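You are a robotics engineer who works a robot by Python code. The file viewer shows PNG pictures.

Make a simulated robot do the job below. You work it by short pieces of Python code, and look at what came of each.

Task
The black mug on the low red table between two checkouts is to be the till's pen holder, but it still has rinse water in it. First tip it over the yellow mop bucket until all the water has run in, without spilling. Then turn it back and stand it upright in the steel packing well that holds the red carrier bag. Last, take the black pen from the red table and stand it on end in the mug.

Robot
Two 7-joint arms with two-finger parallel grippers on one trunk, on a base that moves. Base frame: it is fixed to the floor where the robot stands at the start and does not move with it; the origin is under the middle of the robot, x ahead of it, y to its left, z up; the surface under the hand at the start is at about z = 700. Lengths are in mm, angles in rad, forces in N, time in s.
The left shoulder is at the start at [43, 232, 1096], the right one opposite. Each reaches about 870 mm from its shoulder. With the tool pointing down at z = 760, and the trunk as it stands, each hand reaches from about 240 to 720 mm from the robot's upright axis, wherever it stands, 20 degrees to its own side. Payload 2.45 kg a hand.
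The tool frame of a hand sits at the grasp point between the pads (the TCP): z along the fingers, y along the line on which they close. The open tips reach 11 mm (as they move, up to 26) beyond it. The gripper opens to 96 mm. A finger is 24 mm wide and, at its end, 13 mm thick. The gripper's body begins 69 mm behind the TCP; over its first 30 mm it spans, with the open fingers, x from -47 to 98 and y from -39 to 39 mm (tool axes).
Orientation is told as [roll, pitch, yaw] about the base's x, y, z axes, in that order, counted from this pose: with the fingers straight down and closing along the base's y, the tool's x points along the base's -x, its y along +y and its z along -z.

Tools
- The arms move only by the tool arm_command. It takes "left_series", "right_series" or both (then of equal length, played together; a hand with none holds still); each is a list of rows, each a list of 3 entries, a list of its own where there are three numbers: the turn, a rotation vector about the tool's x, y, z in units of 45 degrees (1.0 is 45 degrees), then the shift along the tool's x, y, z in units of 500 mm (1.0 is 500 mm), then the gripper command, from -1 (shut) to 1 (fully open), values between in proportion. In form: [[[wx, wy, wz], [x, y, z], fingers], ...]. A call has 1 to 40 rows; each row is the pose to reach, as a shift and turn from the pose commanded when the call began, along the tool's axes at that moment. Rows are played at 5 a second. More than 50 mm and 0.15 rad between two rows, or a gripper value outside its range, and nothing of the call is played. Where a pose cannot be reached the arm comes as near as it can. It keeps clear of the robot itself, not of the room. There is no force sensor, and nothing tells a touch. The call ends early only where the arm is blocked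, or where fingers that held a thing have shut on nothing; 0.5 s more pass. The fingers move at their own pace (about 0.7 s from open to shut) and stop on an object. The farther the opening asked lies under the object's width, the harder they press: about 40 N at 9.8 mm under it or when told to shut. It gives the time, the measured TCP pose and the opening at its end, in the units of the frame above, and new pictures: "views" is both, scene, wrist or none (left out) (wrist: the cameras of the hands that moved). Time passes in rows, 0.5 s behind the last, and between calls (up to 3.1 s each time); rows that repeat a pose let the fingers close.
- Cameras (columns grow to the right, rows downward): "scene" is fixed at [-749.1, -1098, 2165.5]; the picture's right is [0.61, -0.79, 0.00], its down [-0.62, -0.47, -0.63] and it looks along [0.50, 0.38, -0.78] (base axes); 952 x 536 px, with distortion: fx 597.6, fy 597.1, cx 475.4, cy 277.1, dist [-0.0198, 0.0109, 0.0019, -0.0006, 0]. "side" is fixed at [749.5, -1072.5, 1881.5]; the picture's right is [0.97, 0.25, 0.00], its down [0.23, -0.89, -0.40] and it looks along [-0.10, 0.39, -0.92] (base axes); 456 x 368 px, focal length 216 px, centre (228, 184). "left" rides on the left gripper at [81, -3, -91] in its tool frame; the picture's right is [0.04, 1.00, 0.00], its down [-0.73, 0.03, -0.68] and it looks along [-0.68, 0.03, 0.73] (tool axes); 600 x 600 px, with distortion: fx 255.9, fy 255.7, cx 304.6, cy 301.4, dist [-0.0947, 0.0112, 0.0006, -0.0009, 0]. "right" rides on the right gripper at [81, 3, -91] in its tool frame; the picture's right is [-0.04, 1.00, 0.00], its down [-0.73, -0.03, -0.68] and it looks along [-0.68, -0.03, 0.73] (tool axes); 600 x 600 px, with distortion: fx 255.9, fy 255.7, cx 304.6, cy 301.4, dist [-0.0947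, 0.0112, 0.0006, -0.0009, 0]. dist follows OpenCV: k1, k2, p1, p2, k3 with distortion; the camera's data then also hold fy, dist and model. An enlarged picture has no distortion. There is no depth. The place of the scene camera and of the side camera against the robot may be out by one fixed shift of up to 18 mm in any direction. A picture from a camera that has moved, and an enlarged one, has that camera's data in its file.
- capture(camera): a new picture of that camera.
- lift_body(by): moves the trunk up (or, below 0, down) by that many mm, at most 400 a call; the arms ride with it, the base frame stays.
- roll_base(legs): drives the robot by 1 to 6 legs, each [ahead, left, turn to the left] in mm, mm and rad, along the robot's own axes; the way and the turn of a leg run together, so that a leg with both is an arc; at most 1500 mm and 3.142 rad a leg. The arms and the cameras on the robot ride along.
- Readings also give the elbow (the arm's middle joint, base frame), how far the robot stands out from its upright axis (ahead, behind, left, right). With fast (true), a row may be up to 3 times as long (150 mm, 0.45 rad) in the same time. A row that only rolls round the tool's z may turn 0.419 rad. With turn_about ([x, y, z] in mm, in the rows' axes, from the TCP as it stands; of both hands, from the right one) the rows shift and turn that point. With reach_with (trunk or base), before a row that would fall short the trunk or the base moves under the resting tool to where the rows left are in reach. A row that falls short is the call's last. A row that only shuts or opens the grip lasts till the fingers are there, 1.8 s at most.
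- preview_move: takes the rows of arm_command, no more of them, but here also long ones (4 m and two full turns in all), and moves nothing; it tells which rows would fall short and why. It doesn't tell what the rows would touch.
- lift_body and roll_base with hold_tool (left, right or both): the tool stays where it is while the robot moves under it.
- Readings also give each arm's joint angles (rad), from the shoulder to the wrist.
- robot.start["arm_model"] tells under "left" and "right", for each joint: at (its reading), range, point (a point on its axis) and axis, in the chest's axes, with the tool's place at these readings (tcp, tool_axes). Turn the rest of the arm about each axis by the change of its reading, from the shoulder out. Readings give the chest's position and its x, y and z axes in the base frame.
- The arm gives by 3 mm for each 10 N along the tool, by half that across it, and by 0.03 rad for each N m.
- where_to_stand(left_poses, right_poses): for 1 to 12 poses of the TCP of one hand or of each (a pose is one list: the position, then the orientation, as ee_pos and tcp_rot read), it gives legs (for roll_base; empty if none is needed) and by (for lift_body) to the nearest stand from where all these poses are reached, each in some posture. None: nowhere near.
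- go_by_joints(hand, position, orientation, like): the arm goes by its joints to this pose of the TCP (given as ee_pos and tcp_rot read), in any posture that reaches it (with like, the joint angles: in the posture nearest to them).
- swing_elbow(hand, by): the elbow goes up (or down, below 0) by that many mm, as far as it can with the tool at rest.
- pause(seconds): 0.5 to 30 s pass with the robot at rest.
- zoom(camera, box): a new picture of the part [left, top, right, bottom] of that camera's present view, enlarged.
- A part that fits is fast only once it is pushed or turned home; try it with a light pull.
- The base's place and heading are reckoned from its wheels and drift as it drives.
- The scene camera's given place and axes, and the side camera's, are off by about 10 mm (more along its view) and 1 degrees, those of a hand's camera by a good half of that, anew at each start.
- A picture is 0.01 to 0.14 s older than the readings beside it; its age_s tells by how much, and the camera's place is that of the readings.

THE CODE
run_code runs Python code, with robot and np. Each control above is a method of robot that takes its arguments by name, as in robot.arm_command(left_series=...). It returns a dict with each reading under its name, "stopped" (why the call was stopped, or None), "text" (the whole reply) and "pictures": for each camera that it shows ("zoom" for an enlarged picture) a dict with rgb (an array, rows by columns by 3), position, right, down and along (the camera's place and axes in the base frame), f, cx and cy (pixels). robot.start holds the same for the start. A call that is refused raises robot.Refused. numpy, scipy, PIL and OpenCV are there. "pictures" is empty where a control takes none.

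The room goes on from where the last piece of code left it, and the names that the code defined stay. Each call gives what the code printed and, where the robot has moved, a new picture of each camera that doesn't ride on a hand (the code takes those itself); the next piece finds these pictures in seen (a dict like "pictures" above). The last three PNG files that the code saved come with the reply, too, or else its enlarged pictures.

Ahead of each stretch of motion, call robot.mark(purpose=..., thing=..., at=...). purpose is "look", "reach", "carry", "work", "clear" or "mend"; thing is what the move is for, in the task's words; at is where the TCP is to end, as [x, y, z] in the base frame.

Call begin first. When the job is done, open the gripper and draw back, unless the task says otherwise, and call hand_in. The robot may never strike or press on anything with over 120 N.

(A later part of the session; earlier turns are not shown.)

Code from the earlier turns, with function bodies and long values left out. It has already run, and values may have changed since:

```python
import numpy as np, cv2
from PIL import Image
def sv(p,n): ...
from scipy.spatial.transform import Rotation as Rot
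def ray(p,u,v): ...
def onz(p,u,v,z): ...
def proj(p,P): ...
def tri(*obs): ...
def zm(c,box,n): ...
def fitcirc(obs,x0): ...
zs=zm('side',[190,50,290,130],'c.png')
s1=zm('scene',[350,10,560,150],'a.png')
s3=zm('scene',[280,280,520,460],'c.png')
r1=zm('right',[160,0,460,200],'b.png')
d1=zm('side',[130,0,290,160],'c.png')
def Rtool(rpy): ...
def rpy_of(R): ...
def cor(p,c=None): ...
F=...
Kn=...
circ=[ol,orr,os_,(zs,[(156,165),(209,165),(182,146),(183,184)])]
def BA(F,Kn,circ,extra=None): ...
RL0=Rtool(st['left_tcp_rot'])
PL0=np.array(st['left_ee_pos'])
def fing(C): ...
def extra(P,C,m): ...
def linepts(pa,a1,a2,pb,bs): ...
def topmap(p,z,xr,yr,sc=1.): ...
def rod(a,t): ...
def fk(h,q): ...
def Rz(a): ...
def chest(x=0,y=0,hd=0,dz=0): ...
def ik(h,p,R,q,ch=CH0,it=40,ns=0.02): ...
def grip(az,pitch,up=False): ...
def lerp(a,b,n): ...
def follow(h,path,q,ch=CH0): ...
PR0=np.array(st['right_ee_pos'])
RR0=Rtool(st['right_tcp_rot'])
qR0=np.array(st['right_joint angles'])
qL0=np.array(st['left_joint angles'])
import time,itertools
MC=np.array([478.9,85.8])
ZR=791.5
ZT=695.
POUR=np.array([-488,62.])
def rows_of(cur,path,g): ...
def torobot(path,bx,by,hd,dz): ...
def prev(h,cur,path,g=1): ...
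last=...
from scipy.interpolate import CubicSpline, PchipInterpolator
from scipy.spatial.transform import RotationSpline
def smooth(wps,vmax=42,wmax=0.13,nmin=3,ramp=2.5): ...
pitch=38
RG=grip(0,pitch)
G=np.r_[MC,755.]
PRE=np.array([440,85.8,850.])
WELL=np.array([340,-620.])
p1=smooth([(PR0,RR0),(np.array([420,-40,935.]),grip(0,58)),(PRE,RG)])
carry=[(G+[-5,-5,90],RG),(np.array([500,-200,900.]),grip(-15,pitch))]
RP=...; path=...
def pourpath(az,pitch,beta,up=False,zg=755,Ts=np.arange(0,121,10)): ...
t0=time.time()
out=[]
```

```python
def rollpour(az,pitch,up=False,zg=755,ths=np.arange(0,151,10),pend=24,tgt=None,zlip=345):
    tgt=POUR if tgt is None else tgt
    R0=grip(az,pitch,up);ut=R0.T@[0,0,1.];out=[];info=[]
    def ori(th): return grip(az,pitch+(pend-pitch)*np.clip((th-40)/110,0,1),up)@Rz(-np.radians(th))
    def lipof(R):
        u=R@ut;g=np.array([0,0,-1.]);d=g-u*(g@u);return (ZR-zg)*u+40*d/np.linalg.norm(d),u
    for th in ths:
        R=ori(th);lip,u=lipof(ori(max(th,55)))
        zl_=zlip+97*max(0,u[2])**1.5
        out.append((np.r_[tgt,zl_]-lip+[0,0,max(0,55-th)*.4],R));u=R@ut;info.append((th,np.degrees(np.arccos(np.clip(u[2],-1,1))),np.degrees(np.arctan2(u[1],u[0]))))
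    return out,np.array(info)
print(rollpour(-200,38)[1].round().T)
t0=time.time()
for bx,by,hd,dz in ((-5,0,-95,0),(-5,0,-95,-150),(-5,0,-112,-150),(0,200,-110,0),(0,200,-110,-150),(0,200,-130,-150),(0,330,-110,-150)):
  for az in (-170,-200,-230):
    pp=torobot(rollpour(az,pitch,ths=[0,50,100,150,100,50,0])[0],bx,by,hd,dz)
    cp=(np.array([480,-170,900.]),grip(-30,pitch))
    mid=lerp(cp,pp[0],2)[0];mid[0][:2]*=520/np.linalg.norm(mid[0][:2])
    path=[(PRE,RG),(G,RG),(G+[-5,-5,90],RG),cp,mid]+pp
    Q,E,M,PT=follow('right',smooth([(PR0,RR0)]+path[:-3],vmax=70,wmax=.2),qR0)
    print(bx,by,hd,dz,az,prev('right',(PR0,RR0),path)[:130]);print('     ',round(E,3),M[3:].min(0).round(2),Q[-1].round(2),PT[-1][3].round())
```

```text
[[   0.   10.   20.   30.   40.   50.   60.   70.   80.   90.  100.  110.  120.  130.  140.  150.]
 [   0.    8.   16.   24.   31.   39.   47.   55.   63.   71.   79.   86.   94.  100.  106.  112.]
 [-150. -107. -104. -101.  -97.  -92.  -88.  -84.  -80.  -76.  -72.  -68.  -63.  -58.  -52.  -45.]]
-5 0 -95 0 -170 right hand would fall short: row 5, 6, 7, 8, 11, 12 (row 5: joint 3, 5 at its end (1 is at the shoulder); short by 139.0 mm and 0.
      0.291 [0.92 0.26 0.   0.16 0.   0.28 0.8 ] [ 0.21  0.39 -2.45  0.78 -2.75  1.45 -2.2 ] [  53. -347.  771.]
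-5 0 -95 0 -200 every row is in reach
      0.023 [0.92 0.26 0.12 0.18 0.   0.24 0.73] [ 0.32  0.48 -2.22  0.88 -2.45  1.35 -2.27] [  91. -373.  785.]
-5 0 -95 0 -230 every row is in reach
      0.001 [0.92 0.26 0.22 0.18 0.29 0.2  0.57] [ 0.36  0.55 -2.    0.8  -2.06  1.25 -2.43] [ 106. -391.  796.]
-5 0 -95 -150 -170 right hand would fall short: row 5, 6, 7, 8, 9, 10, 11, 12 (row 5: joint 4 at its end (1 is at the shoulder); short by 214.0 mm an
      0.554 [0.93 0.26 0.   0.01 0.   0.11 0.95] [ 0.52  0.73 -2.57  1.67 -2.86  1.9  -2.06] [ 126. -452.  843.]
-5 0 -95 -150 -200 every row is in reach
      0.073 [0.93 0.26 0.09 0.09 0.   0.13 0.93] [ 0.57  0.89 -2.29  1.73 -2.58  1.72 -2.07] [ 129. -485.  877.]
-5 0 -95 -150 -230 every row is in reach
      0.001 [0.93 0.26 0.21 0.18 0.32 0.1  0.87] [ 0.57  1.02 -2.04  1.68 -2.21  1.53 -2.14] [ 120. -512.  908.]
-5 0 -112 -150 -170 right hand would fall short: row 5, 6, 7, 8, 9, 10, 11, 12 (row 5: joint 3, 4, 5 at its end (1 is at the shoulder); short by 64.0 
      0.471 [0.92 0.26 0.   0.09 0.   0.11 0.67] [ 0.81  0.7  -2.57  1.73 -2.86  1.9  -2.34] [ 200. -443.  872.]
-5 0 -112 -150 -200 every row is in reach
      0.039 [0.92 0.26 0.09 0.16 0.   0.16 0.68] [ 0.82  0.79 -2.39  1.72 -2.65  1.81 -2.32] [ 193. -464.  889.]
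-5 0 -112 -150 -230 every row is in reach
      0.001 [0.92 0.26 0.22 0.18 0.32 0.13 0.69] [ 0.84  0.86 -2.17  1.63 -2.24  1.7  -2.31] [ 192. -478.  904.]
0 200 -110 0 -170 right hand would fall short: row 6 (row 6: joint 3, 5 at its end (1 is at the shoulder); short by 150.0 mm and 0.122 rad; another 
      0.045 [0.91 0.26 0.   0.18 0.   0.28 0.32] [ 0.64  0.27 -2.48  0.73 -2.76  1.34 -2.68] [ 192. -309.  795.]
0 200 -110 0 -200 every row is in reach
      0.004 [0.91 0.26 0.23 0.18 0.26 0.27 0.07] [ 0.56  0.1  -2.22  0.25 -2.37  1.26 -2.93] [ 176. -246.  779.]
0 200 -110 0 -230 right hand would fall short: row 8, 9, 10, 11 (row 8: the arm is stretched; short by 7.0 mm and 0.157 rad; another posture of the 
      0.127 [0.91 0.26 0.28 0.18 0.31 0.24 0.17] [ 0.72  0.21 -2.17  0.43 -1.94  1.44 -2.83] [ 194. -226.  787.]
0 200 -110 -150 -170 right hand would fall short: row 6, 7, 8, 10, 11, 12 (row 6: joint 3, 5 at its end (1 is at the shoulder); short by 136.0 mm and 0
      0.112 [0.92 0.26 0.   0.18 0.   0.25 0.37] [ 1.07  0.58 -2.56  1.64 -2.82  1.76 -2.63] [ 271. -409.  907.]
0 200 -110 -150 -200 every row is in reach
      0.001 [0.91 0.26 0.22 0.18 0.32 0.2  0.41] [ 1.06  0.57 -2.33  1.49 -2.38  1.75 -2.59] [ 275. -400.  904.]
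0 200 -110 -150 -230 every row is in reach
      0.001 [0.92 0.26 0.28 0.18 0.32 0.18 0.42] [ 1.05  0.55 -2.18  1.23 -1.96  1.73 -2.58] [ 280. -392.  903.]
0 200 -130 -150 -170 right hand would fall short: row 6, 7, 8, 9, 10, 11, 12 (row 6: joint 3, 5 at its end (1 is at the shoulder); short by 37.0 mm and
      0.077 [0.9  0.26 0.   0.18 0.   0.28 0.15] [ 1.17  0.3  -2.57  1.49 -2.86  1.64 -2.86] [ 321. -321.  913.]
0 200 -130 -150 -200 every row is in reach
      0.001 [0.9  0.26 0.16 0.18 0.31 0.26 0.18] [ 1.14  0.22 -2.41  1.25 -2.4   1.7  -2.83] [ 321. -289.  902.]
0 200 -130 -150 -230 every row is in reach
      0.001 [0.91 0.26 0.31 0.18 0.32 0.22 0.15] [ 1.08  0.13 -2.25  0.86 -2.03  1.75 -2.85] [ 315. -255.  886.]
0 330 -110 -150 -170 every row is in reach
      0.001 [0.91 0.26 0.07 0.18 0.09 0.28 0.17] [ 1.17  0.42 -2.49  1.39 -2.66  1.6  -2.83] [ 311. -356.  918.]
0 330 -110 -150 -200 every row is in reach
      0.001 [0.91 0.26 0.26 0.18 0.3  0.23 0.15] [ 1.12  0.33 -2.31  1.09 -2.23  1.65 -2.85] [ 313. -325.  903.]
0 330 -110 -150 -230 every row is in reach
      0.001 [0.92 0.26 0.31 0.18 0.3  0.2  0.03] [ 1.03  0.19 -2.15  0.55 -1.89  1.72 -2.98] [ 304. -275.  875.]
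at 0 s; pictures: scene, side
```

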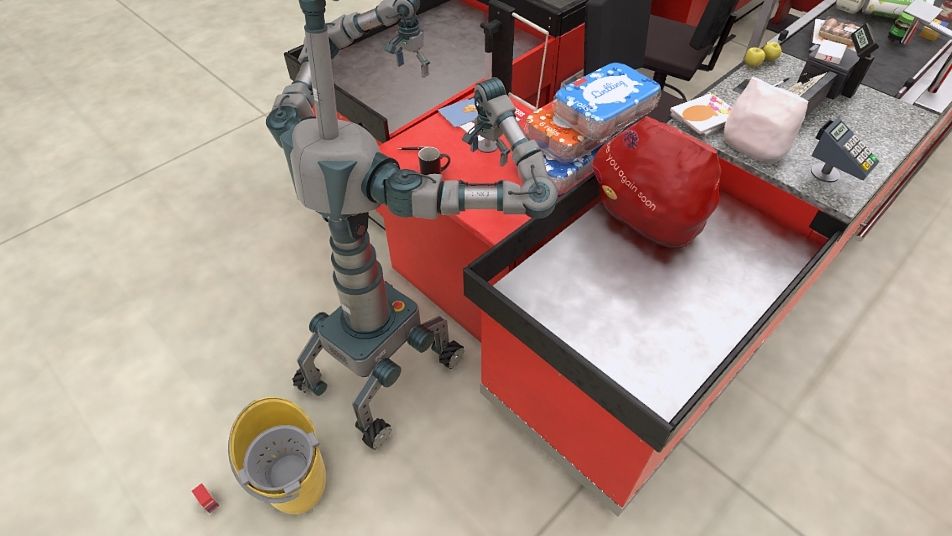

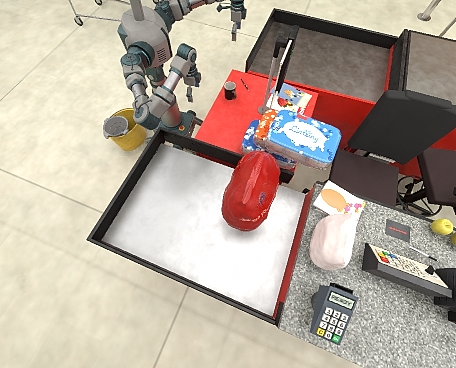

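```python
cmd={'right':(PR0,RR0),'left':(PL0,RL0)}
def move(h,path,g,views='none',**kw):
    global last
    r=robot.arm_command(**{h+'_series':rows_of(cmd[h],path,g)},views=views,**kw);last=r
    p=np.array(r[h+'_ee_pos']);R=Rtool(r[h+'_tcp_rot'])
    e=p-path[-1][0];ea=Rot.from_matrix(R@path[-1][1].T).as_rotvec()
    print('stopped',r['stopped'],'t',r['t'],'pos',p,'err',e.round(1),ea.round(3),'gap',r[h+'_finger_gap'],'q',r[h+'_joint angles'],'chest',r['chest position'])
    if r['stopped'] or np.linalg.norm(e)>6: print(r['text']); cmd[h]=(p,R)
    else: cmd[h]=(np.array(path[-1][0],float),path[-1][1])
    for k,v in r['pictures'].items(): v['cam']=k
    return r
def zm(c,box,n=None):
    p=robot.zoom(camera=c,box=[int(b) for b in box])['pictures']['zoom'];p['cam']=c
    if n: sv(p,n)
    return p
def cap(c,n=None):
    p=robot.capture(camera=c)['pictures'][c];p['cam']=c
    if n: sv(p,n)
    return p
robot.mark(purpose='reach',thing='black mug',at=G.tolist())
r=move('right',p1,1);print(r['text'])
ra=cap('right','a.png'); la=zm('left',[190,30,350,190],'b.png')
```

```text
stopped None t 3.6 pos [439.1  87.2 849.5] err [-0.9  1.4 -0.5] [-0.002 -0.001  0.001] gap 96.1 q [1.733, -0.054, -1.965, 2.0, -2.473, 1.693, -0.965] chest [28.9, 1.5, 1096.3]
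t: 3.6
left_ee_pos: [497.1, 145.8, 1105.6]
left_tcp_rot: [0.002, 0.002, -0.001]
left_finger_gap: 96.1
left_joint angles: [1.909, 0.546, -1.236, 1.585, -1.351, 2.014, -2.019]
left_elbow: [341.1, 384.1, 1176.8]
right_ee_pos: [439.1, 87.2, 849.5]
right_tcp_rot: [-0.003, -0.909, 0.003]
right_finger_gap: 96.1
right_joint angles: [1.733, -0.054, -1.965, 2.0, -2.473, 1.693, -0.965]
right_elbow: [382.4, -186.9, 1099.8]
right joints allow a turn about the tool's z of: [4.363, -2.269]
trunk travel left (down, up): [-265.0, 302.0]
robot x, y, heading: [0.2, 3.3, -0.002]
stands out: [546.0, 275.0, 465.0, 292.0]
chest position: [28.9, 1.5, 1096.3]
chest axes: [[0.9934, -0.0001, -0.1146], [0.0, 1.0, -0.0016], [0.1146, 0.0016, 0.9934]]
at 4 s; pictures: scene, side, a.png, b.png
```

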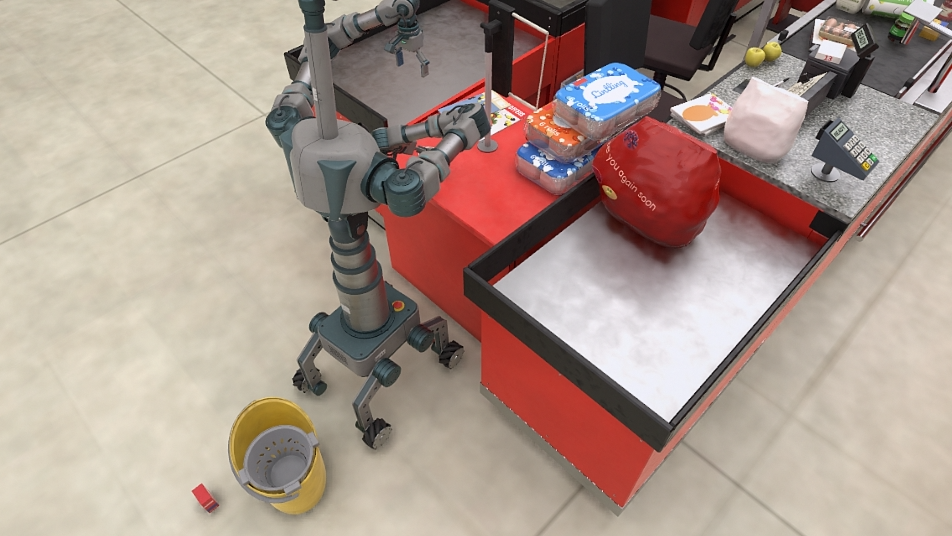

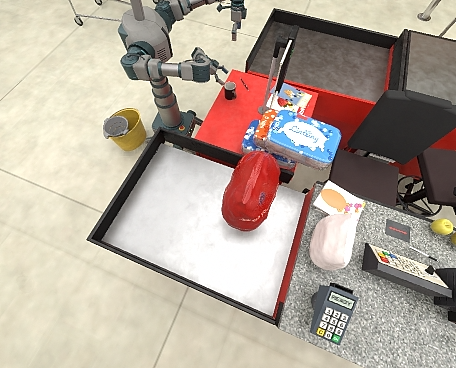

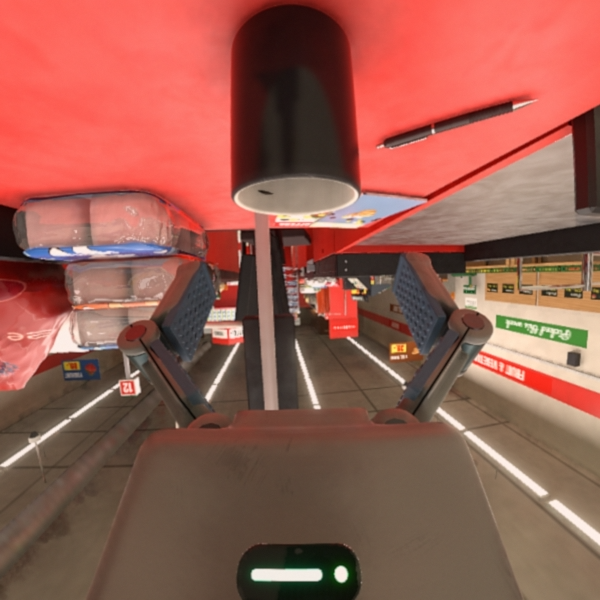

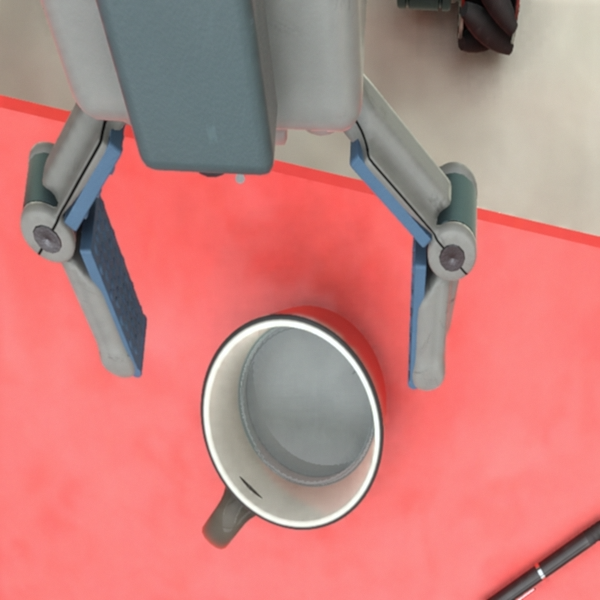

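```python
rb=zm('right',[185,0,405,220]); rp=zm('right',[370,40,550,220],'b.png')
def draw(p,pts,n,col=(0,255,0)):
    im=np.ascontiguousarray(p['rgb']).astype(np.uint8).copy()
    for u,v in proj(cor(p),np.array(pts)):
        if abs(u)<5000 and abs(v)<5000: cv2.circle(im,(int(round(u)),int(round(v))),1,col,-1)
    Image.fromarray(im).save(n)
def ring(c,z,r_,n=48): return [[c[0]+r_*np.cos(a),c[1]+r_*np.sin(a),z] for a in np.linspace(0,2*np.pi,n,endpoint=False)]
draw(rb,ring(MC,ZR,40)+ring(MC,ZT,38),'a.png')
rf=zm('right',[170,170,460,460]);Rr=Rtool(last['right_tcp_rot']);Pr=np.array(last['right_ee_pos'])
draw(rf,[Pr+Rr@[x,y,10.6] for x in(-12,12) for y in(-48,48)],'c.png')
print(proj(cor(la),np.array([Pr+Rr@[x,y,10.6] for x in(-12,12) for y in(-48,48)])))
```

```text
[[139.767 376.94 ]
 [406.442 388.675]
 [145.105 320.384]
 [407.898 332.471]]
at 4 s; pictures: b.png, a.png, c.png
```

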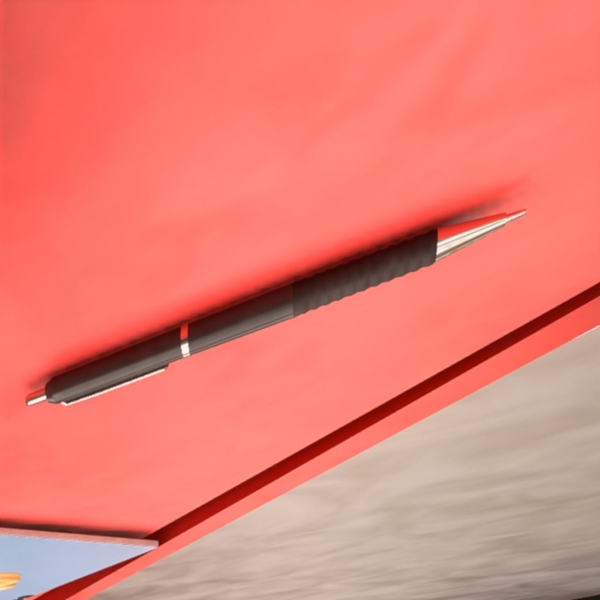

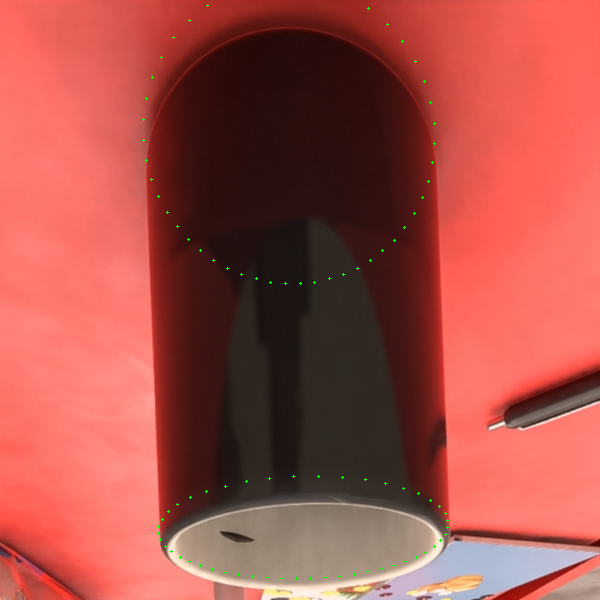

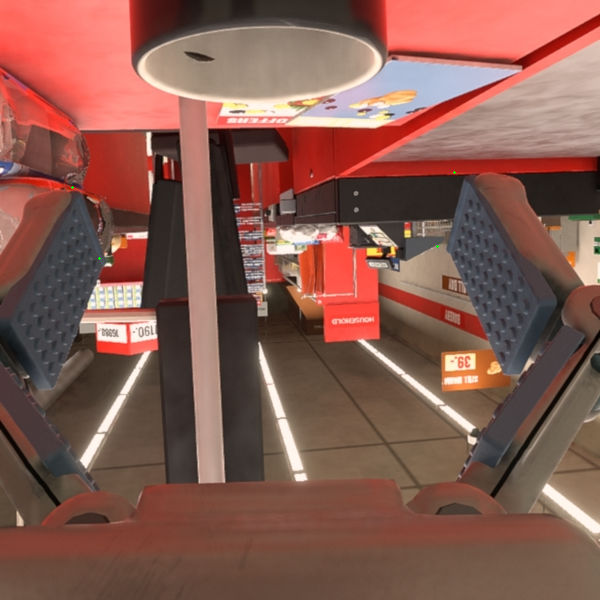

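```python
rf['sig']=1.5;la['sig']=2.
Kn2=Kn+[(Pr+Rr@[12,-48,10.6],[(rf,77,190),(la,146,318)]),(Pr+Rr@[-12,-48,10.6],[(rf,103,262),(la,142,376)]),(Pr+Rr@[12,48,10.6],[(rf,466,177)]),(Pr+Rr@[-12,48,10.6],[(rf,445,247),(la,409,387)])]
F['tip'].append((rp,526,211));F['butt'].append((rp,26,401));F['ring'].append((rp,185,339));F['mag2'].append((rp,158,545))
circ2=circ+[(rb,[(160,541),(450,533)]),(la,[(202,408),(384,425),(281,315),(303,529)])]
def extra2(P,C,m):
    uv=proj(C(rb),np.array(ring(m[:2],m[2],m[3]-1.5,120)))
    return extra(P,C,m)+[(uv[:,1].min()-500)/2.,(uv[:,1].max()-589)/2.]
mug,P=BA(F,Kn2,circ2,extra2)
MC=mug[:2].copy();ZR=mug[2]
for z in (696,698,700,702): print(z,np.hypot(*(onz(cor(rb),290,27,z)[:2]-MC)))
draw(rb,ring(MC,ZR,40)+ring(MC,702,38),'a.png')
```

```text
scene [-6.23   6.881  5.836  0.007 -0.01  -0.   ]
side [ 3.907  6.177  9.084 -0.003  0.001  0.007]
left [-4.496 -1.737  2.112  0.002 -0.005  0.002]
right [-1.051  2.699 -0.081 -0.007  0.008  0.009]
mug [479.133  84.644 794.885  39.654] [0.535 0.447 0.459 0.213] cost 25.71578473389691 max 2.4039830627273964
tip [509.2 281.4 704.9] [0.8 0.8 0.7]
butt [596.1 169.4 704.7] [0.9 0.6 0.8]
ring [559.4 215.6 705.6] [0.9 0.7 0.8]
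mag1 [747.9 185.6 708.4] [1.9 1.3 2.2]
mag2 [793.9 317.8 708.1] [2.4 1.4 1.7]
scr1 [733.7 -10.6 704.5] [1.5 1.  1.8]
scr2 [741.2  44.9 705.1] [1.9 1.1 2.2]
tabc [432.9 360.2 699.4] [0.9 1.4 2. ]
wc1 [ 140.2 -351.7  794.6] [3.8 3.5 5.5]
wc2 [   42.5 -1071.6   794.1] [5.  3.8 7.1]
estop [102.1 -54.1 407.7] [3.9 4.8 7.3]
clip1 [-422.7 -137.5  291.2] [4.  4.5 7.6]
clip2 [-646.5  -59.1  296.4] [4.4 5.6 8.9]
clip3 [-573.6 -204.1  283.9] [4.4 4.8 8.6]
plinth [ 144.7 -401.8  157.3] [2.7 2.1 5.9]
696 30.5630773146674
698 32.34443408065243
700 34.12602021226808
702 35.90780156920937
at 4 s; pictures: a.png
```

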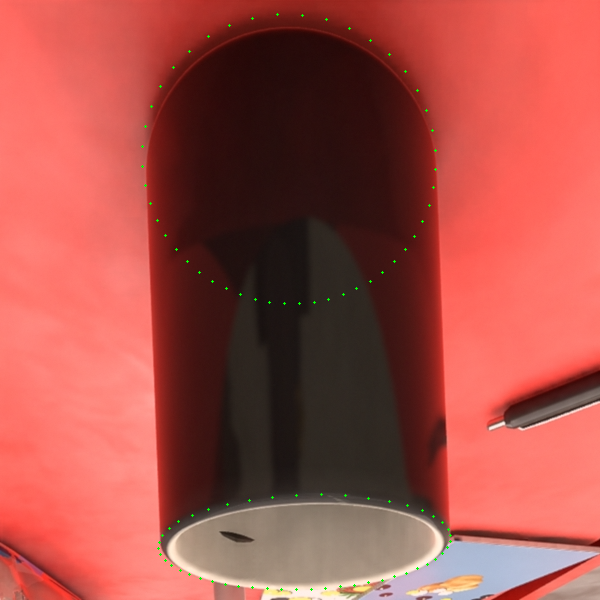

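```python
ZT=700.;G=np.array([481.,83.6,758.5])
robot.mark(purpose='reach',thing='black mug',at=G.tolist())
p2=smooth([cmd['right'],(np.array([456,84,793.]),RG),(G,RG)],vmax=24,ramp=2)
print(len(p2),prev('right',cmd['right'],p2))
r=move('right',p2+[p2[-1]],[1]*len(p2)+[-1])
ra=cap('right','a.png'); la2=zm('left',[190,50,350,210],'b.png');sd=zm('side',[190,50,270,115],'c.png')
```

```text
7 every row is in reach
stopped None t 6.3 pos [480.5  85.7 761.9] err [-0.5  2.1  3.4] [-0.004 -0.004  0.   ] gap 77.4 q [1.604, -0.073, -2.126, 1.78, -2.621, 1.513, -0.955] chest [28.8, 1.4, 1096.3]
at 6 s; pictures: scene, side, a.png, b.png, c.png
```

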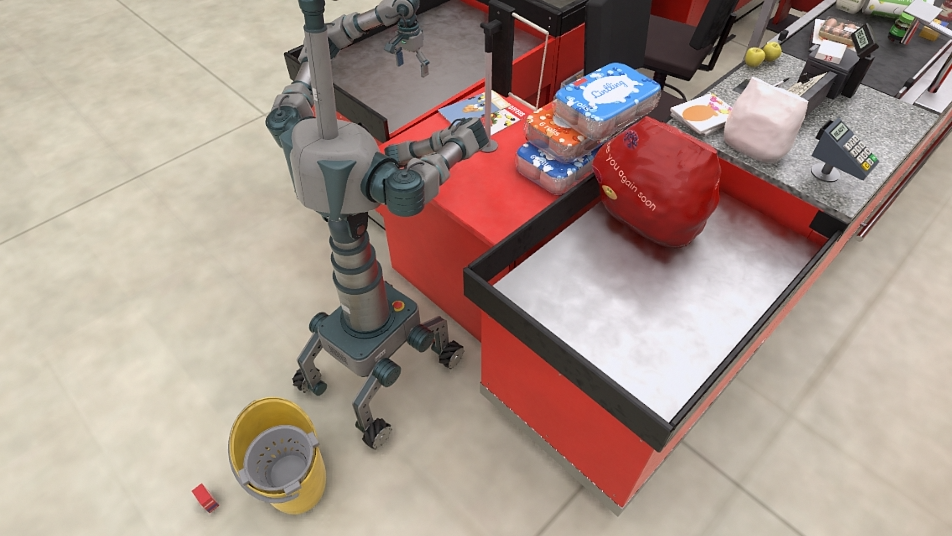

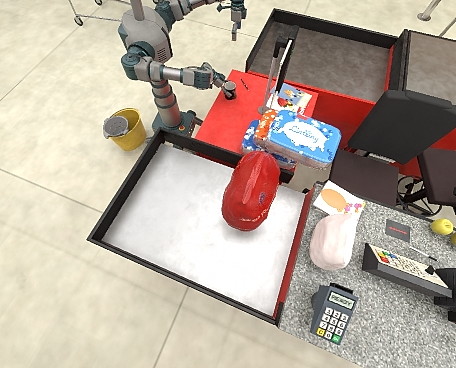

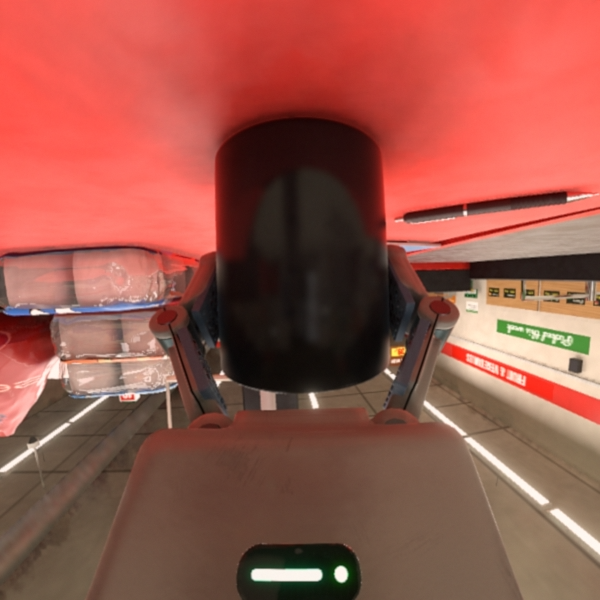

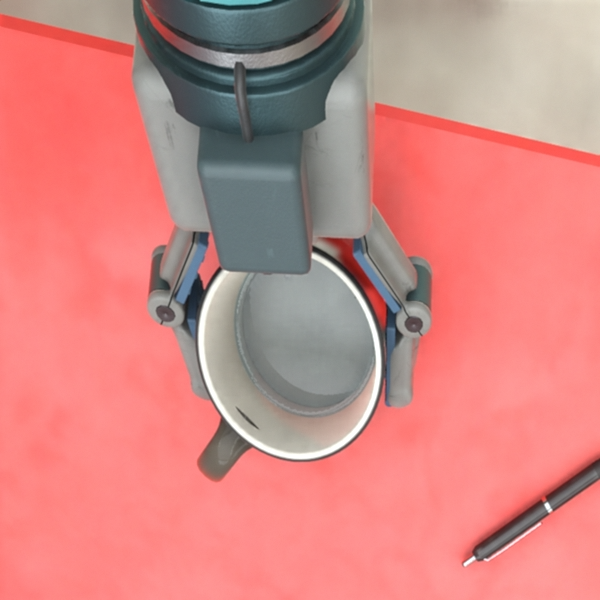

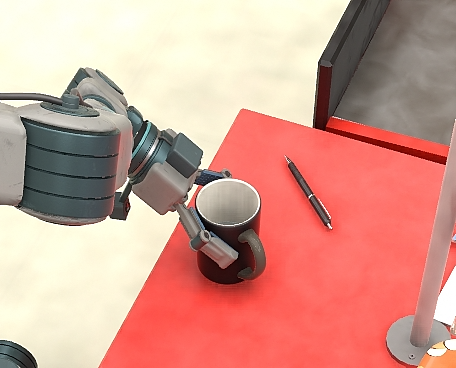

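```python
Pg=np.array(last['right_ee_pos']);Rg=Rtool(last['right_tcp_rot']);ra_g=ra;rg_z=zm('right',[200,100,400,300])
mug_t=Rg.T@(np.r_[MC,ZT]-Pg);up_t=Rg.T@[0,0,1.]
print(mug_t,up_t)
qg=np.array(last['right_joint angles'])
cp=(np.array([490,-170,905.]),grip(-25,pitch))
p3=smooth([cmd['right'],(G+[0,-4,55],RG),(np.array([484,-40,875.]),grip(-10,pitch)),cp],vmax=34,wmax=.1)
print(len(p3))
for hd in (-95,-105):
  for az in (-200,-215,-230):
    pp=torobot(rollpour(az,pitch,zg=762,ths=[0,50,100,150,100,50,0])[0],-5,0,hd,0)
    mid=lerp(cp,pp[0],2)[0];mid[0][:2]*=540/np.linalg.norm(mid[0][:2])
    sw=smooth([cp,mid,pp[0]],vmax=70,wmax=.2,ramp=.5)
    path=p3+sw+pp[1:]+[mid,cp]
    Q,E,M,PT=follow('right',path[:-5],qg)
    print(hd,az,len(path),prev('right',cmd['right'],path,-1)[:130]);print('     ',round(E,3),M.min(0).round(2),Q[-1].round(2),PT[-1][3].round())
zb2=zm('side',[90,95,160,160]);zb=zm('scene',[190,385,370,525])
Image.fromarray(np.hstack([topmap(zb,280,(-780,-280),(-300,200)),topmap(zb2,280,(-780,-280),(-300,200))])).save('a.png')
print('bucket foot',[onz(cor(zb2),*q,0).round() for q in [(245,319),(300,298),(340,258),(350,225)]])
print('table foot',onz(cor(r1),232,281,0),onz(cor(r1),570,319,0),'hubs',onz(cor(s3),647,232,62),onz(cor(s3),424,470,62))
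sv(zb2,'b.png')
```

```text
[49.786 -0.828 36.814] [-0.791 -0.004 -0.612]
13
-95 -200 34 every row is in reach
      0.058 [0.95 0.32 0.1  0.14 0.   0.25 0.76] [ 0.35  0.45 -2.32  0.87 -2.36  1.32 -2.24] [ 100. -364.  783.]
-95 -215 34 every row is in reach
      0.0 [0.95 0.32 0.18 0.16 0.1  0.22 0.69] [ 0.39  0.49 -2.23  0.85 -2.16  1.25 -2.31] [ 112. -375.  790.]
-95 -230 34 every row is in reach
      0.0 [0.95 0.32 0.21 0.19 0.24 0.2  0.58] [ 0.4   0.52 -2.14  0.79 -1.95  1.21 -2.42] [ 117. -384.  795.]
-105 -200 33 every row is in reach
      0.036 [0.95 0.32 0.11 0.17 0.   0.27 0.65] [ 0.46  0.43 -2.36  0.88 -2.44  1.37 -2.35] [ 132. -358.  787.]
-105 -215 33 every row is in reach
      0.0 [0.95 0.32 0.19 0.19 0.11 0.25 0.59] [ 0.49  0.45 -2.27  0.83 -2.24  1.32 -2.41] [ 142. -362.  793.]
-105 -230 33 every row is in reach
      0.0 [0.95 0.32 0.22 0.21 0.26 0.22 0.49] [ 0.5   0.46 -2.17  0.74 -2.03  1.29 -2.51] [ 147. -364.  795.]
bucket foot [array([-513., -181.,    0.]), array([-435., -117.,    0.]), array([-399.,  -19.,    0.]), array([-409.,   54.,    0.])]
table foot [ 351.878 -360.539    0.   ] [445.575 358.851   0.   ] hubs [ 219.115 -225.713   62.   ] [-221.503 -222.554   62.   ]
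at 6 s; pictures: scene, side, a.png, b.png
```

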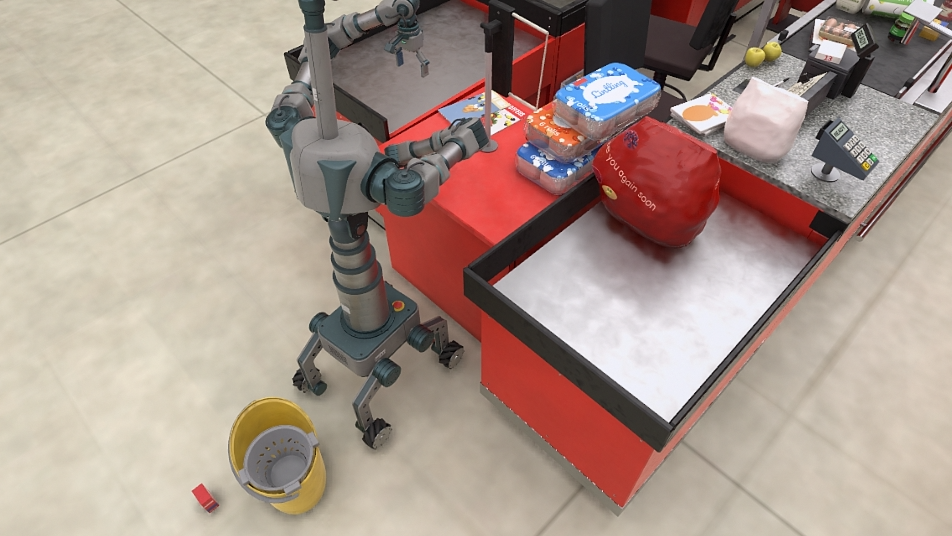

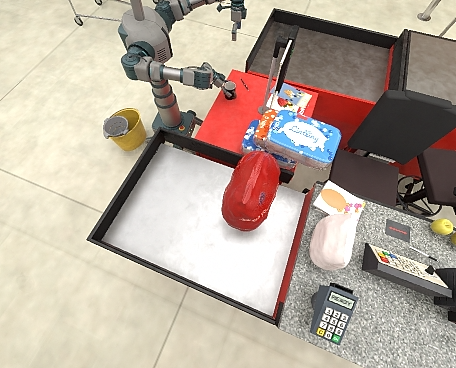

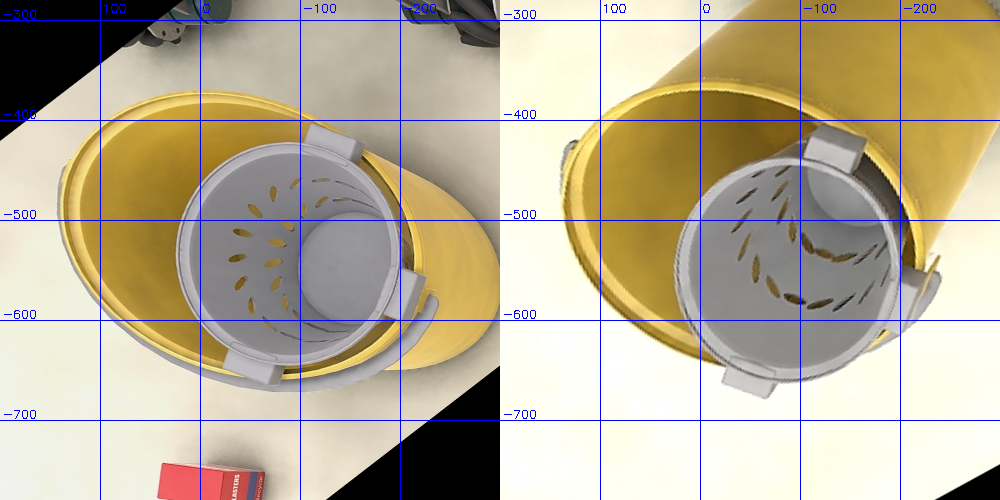

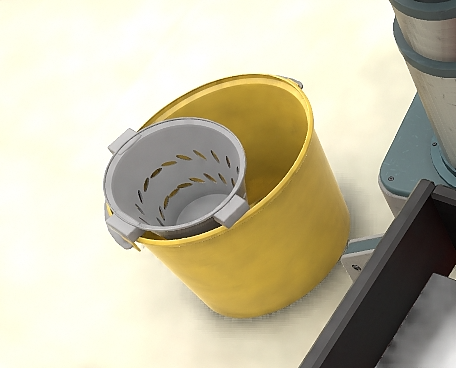

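```python
robot.mark(purpose='carry',thing='black mug',at=cp[0].tolist())
r=move('right',p3,-1)
rg2=zm('right',[200,100,400,300])
Image.fromarray(np.hstack([rg_z['rgb'],rg2['rgb']]).astype(np.uint8)).save('a.png')
print(r['stands out'],r['right_elbow'])
```

```text
stopped None t 10.0 pos [ 488.7 -168.5  906. ] err [-1.3  1.5  1. ] [-0.     0.003  0.001] gap 77.4 q [1.925, 0.571, -2.025, 2.297, -2.377, 1.735, -0.93] chest [28.2, -0.8, 1095.5]
[547.0, 275.0, 464.0, 469.0] [343.8, -395.6, 1155.3]
at 10 s; pictures: scene, side, a.png
```

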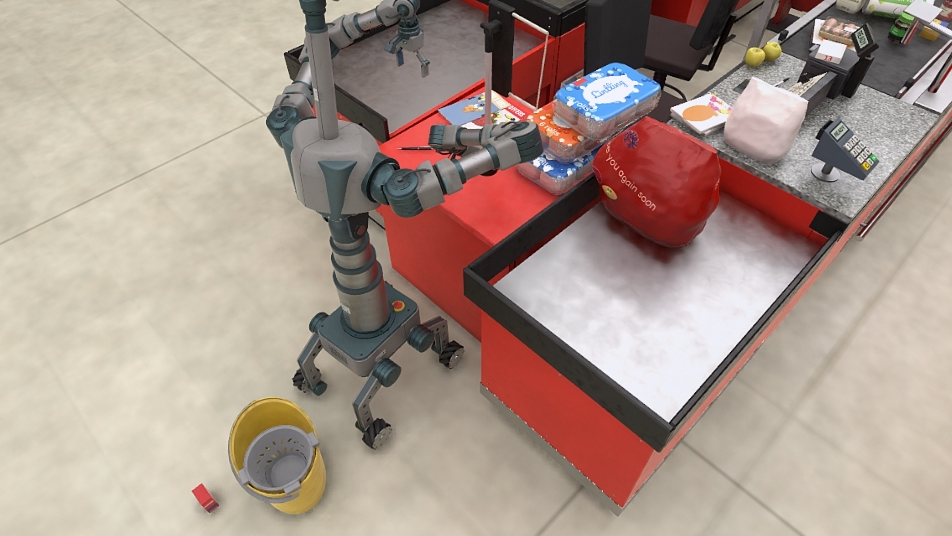

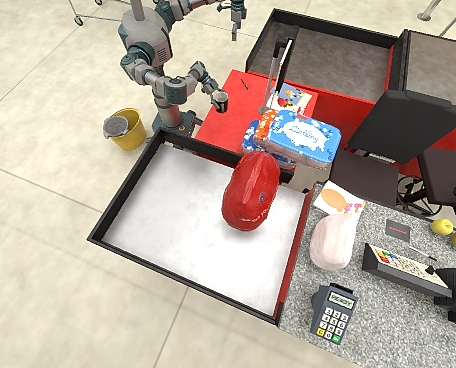

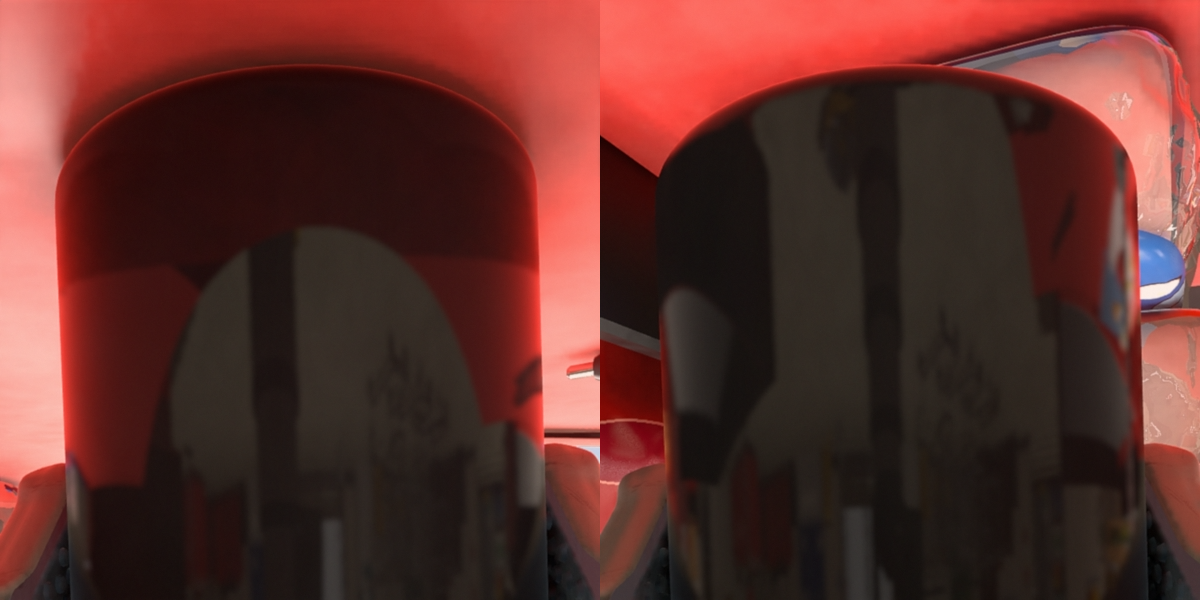

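```python
s3b=zm('scene',[280,280,520,460])
def based(r):
    global last
    old=last['robot x, y, heading'];new=r['robot x, y, heading'];Rr=Rz(new[2]-old[2])
    for h in cmd:
        p,R=cmd[h];cmd[h]=(Rr@(p-[old[0],old[1],0])+[new[0],new[1],0],Rr@R)
        print(h,'err',(np.array(r[h+'_ee_pos'])-cmd[h][0]).round(1))
    last=r;print(r['text'])
hd=np.radians(-100)
robot.mark(purpose='carry',thing='black mug',at=(Rz(hd)@cp[0]).tolist())
based(robot.roll_base(legs=[[0,0,float(hd)]]))
lb=cap('left','a.png');s5=zm('scene',[280,280,520,460],'b.png');rc=cap('right','c.png')
```

```text
right err [3.9 1.6 1.8]
left err [2.6 0.1 0.3]
t: 14.5
left_ee_pos: [62.7, -513.2, 1107.1]
left_tcp_rot: [0.004, 0.002, -1.729]
left_finger_gap: 96.1
left_joint angles: [1.911, 0.546, -1.234, 1.587, -1.349, 2.016, -2.019]
left_elbow: [328.9, -398.6, 1173.1]
right_ee_pos: [-245.0, -456.9, 906.8]
right_tcp_rot: [-0.001, -0.905, -2.166]
right_finger_gap: 77.4
right_joint angles: [1.925, 0.572, -2.026, 2.297, -2.377, 1.733, -0.93]
right_elbow: [-442.7, -272.5, 1154.9]
trunk travel left (down, up): [-263.0, 303.0]
robot x, y, heading: [-1.5, -1.6, -1.729]
stands out: [547.0, 296.0, 463.0, 470.0]
chest position: [-5.5, -28.5, 1095.9]
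chest axes: [[-0.1573, -0.9808, -0.1156], [0.9874, -0.1585, 0.0008], [-0.0191, -0.114, 0.9933]]
at 14 s; pictures: scene, side, a.png, b.png, c.png
```

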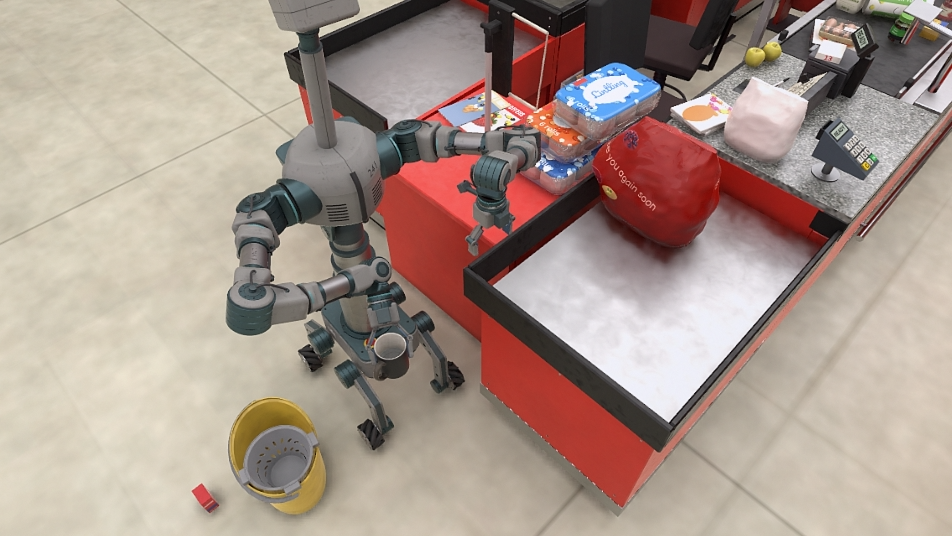

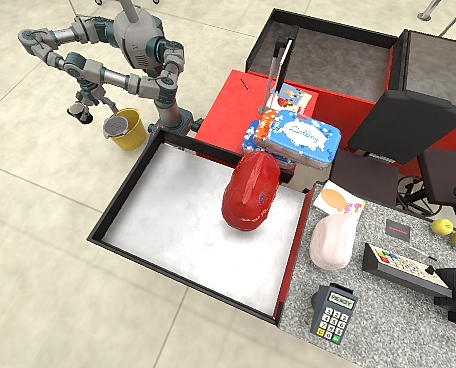

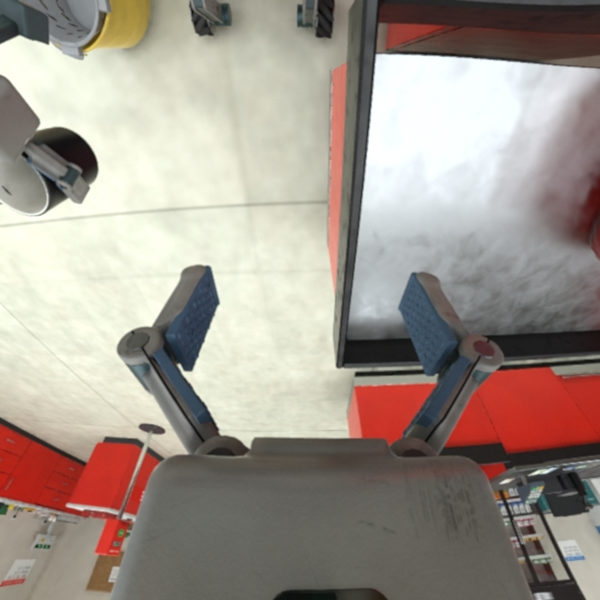

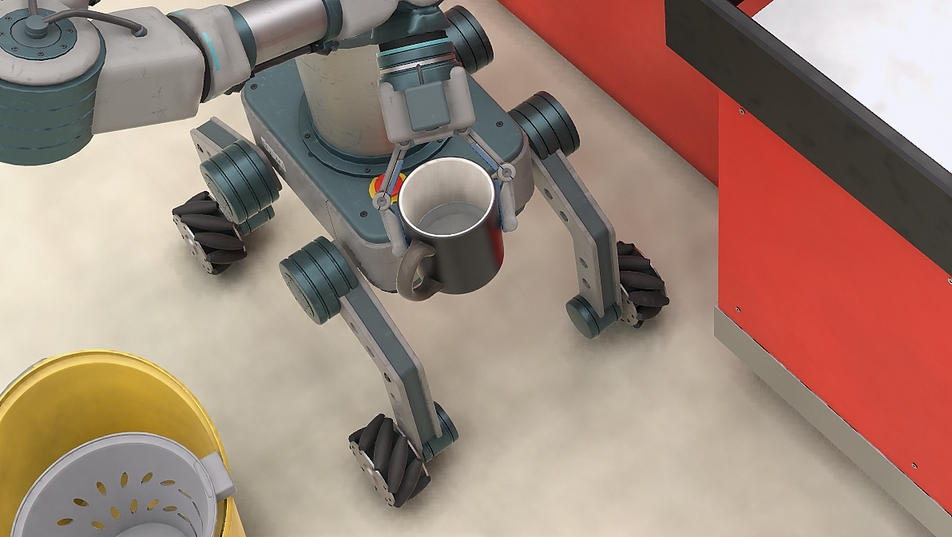

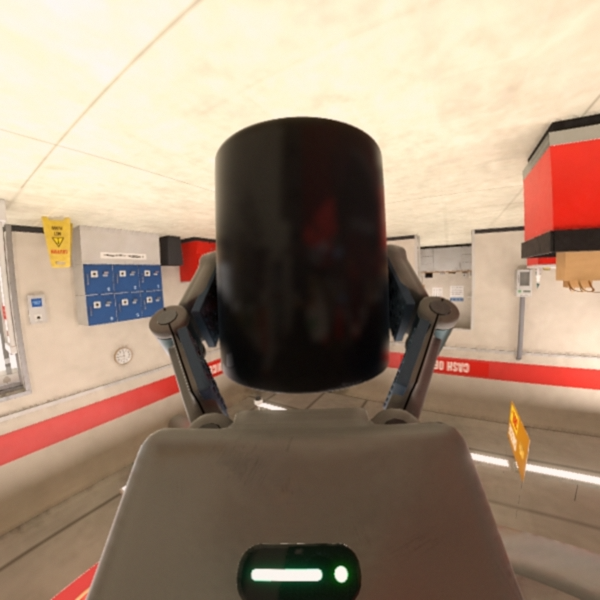

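```python
def mugpts(r=None,h=95,rad=39.7,n=40):
    r=r or last;p=np.array(r['right_ee_pos']);R=Rtool(r['right_tcp_rot']);e1=np.cross(up_t,[0,1,0.]);e1/=np.linalg.norm(e1);e2=np.cross(up_t,e1)
    return [p+R@(mug_t+h*up_t+rad*(np.cos(a)*e1+np.sin(a)*e2)) for a in np.linspace(0,2*np.pi,n,endpoint=False)]
sm=zm('scene',[340,310,450,390]);draw(sm,mugpts(),'a.png')
dm=zm('side',[45,80,115,140]);draw(dm,mugpts(),'b.png')
lw=zm('left',[310,0,600,290],'c.png')
print(proj(cor(lb),np.array([P['wc2'],P['plinth'],P['clip3']])))
```

```text
[[323.2   371.48 ]
 [326.975  70.579]
 [ 60.281  37.929]]
at 14 s; pictures: a.png, b.png, c.png
```

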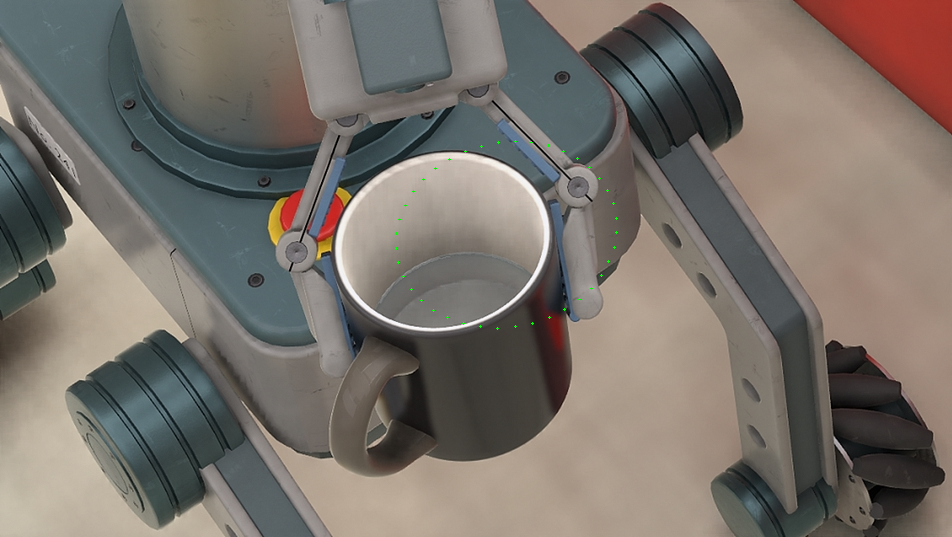

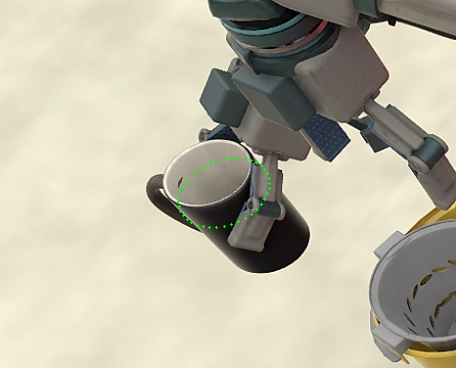

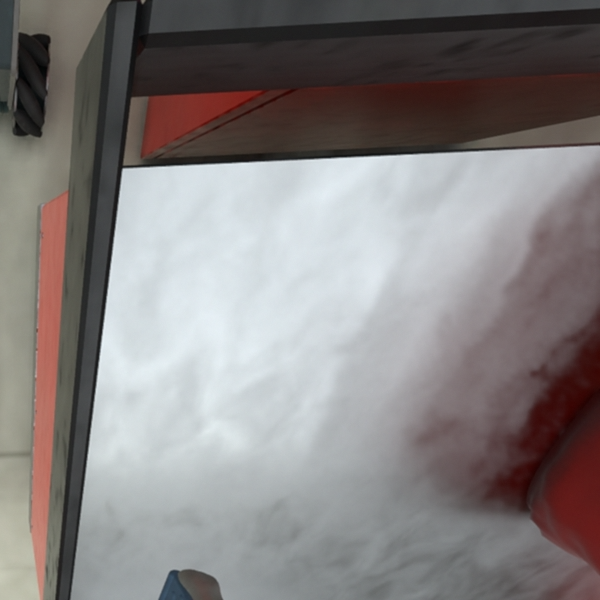

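```python
lw2=zm('left',[320,300,420,400],'a.png');lw3=zm('left',[20,0,160,100],'b.png');sl=zm('scene',[440,170,550,270],'c.png')
```

```text
at 14 s; pictures: a.png, b.png, c.png
```

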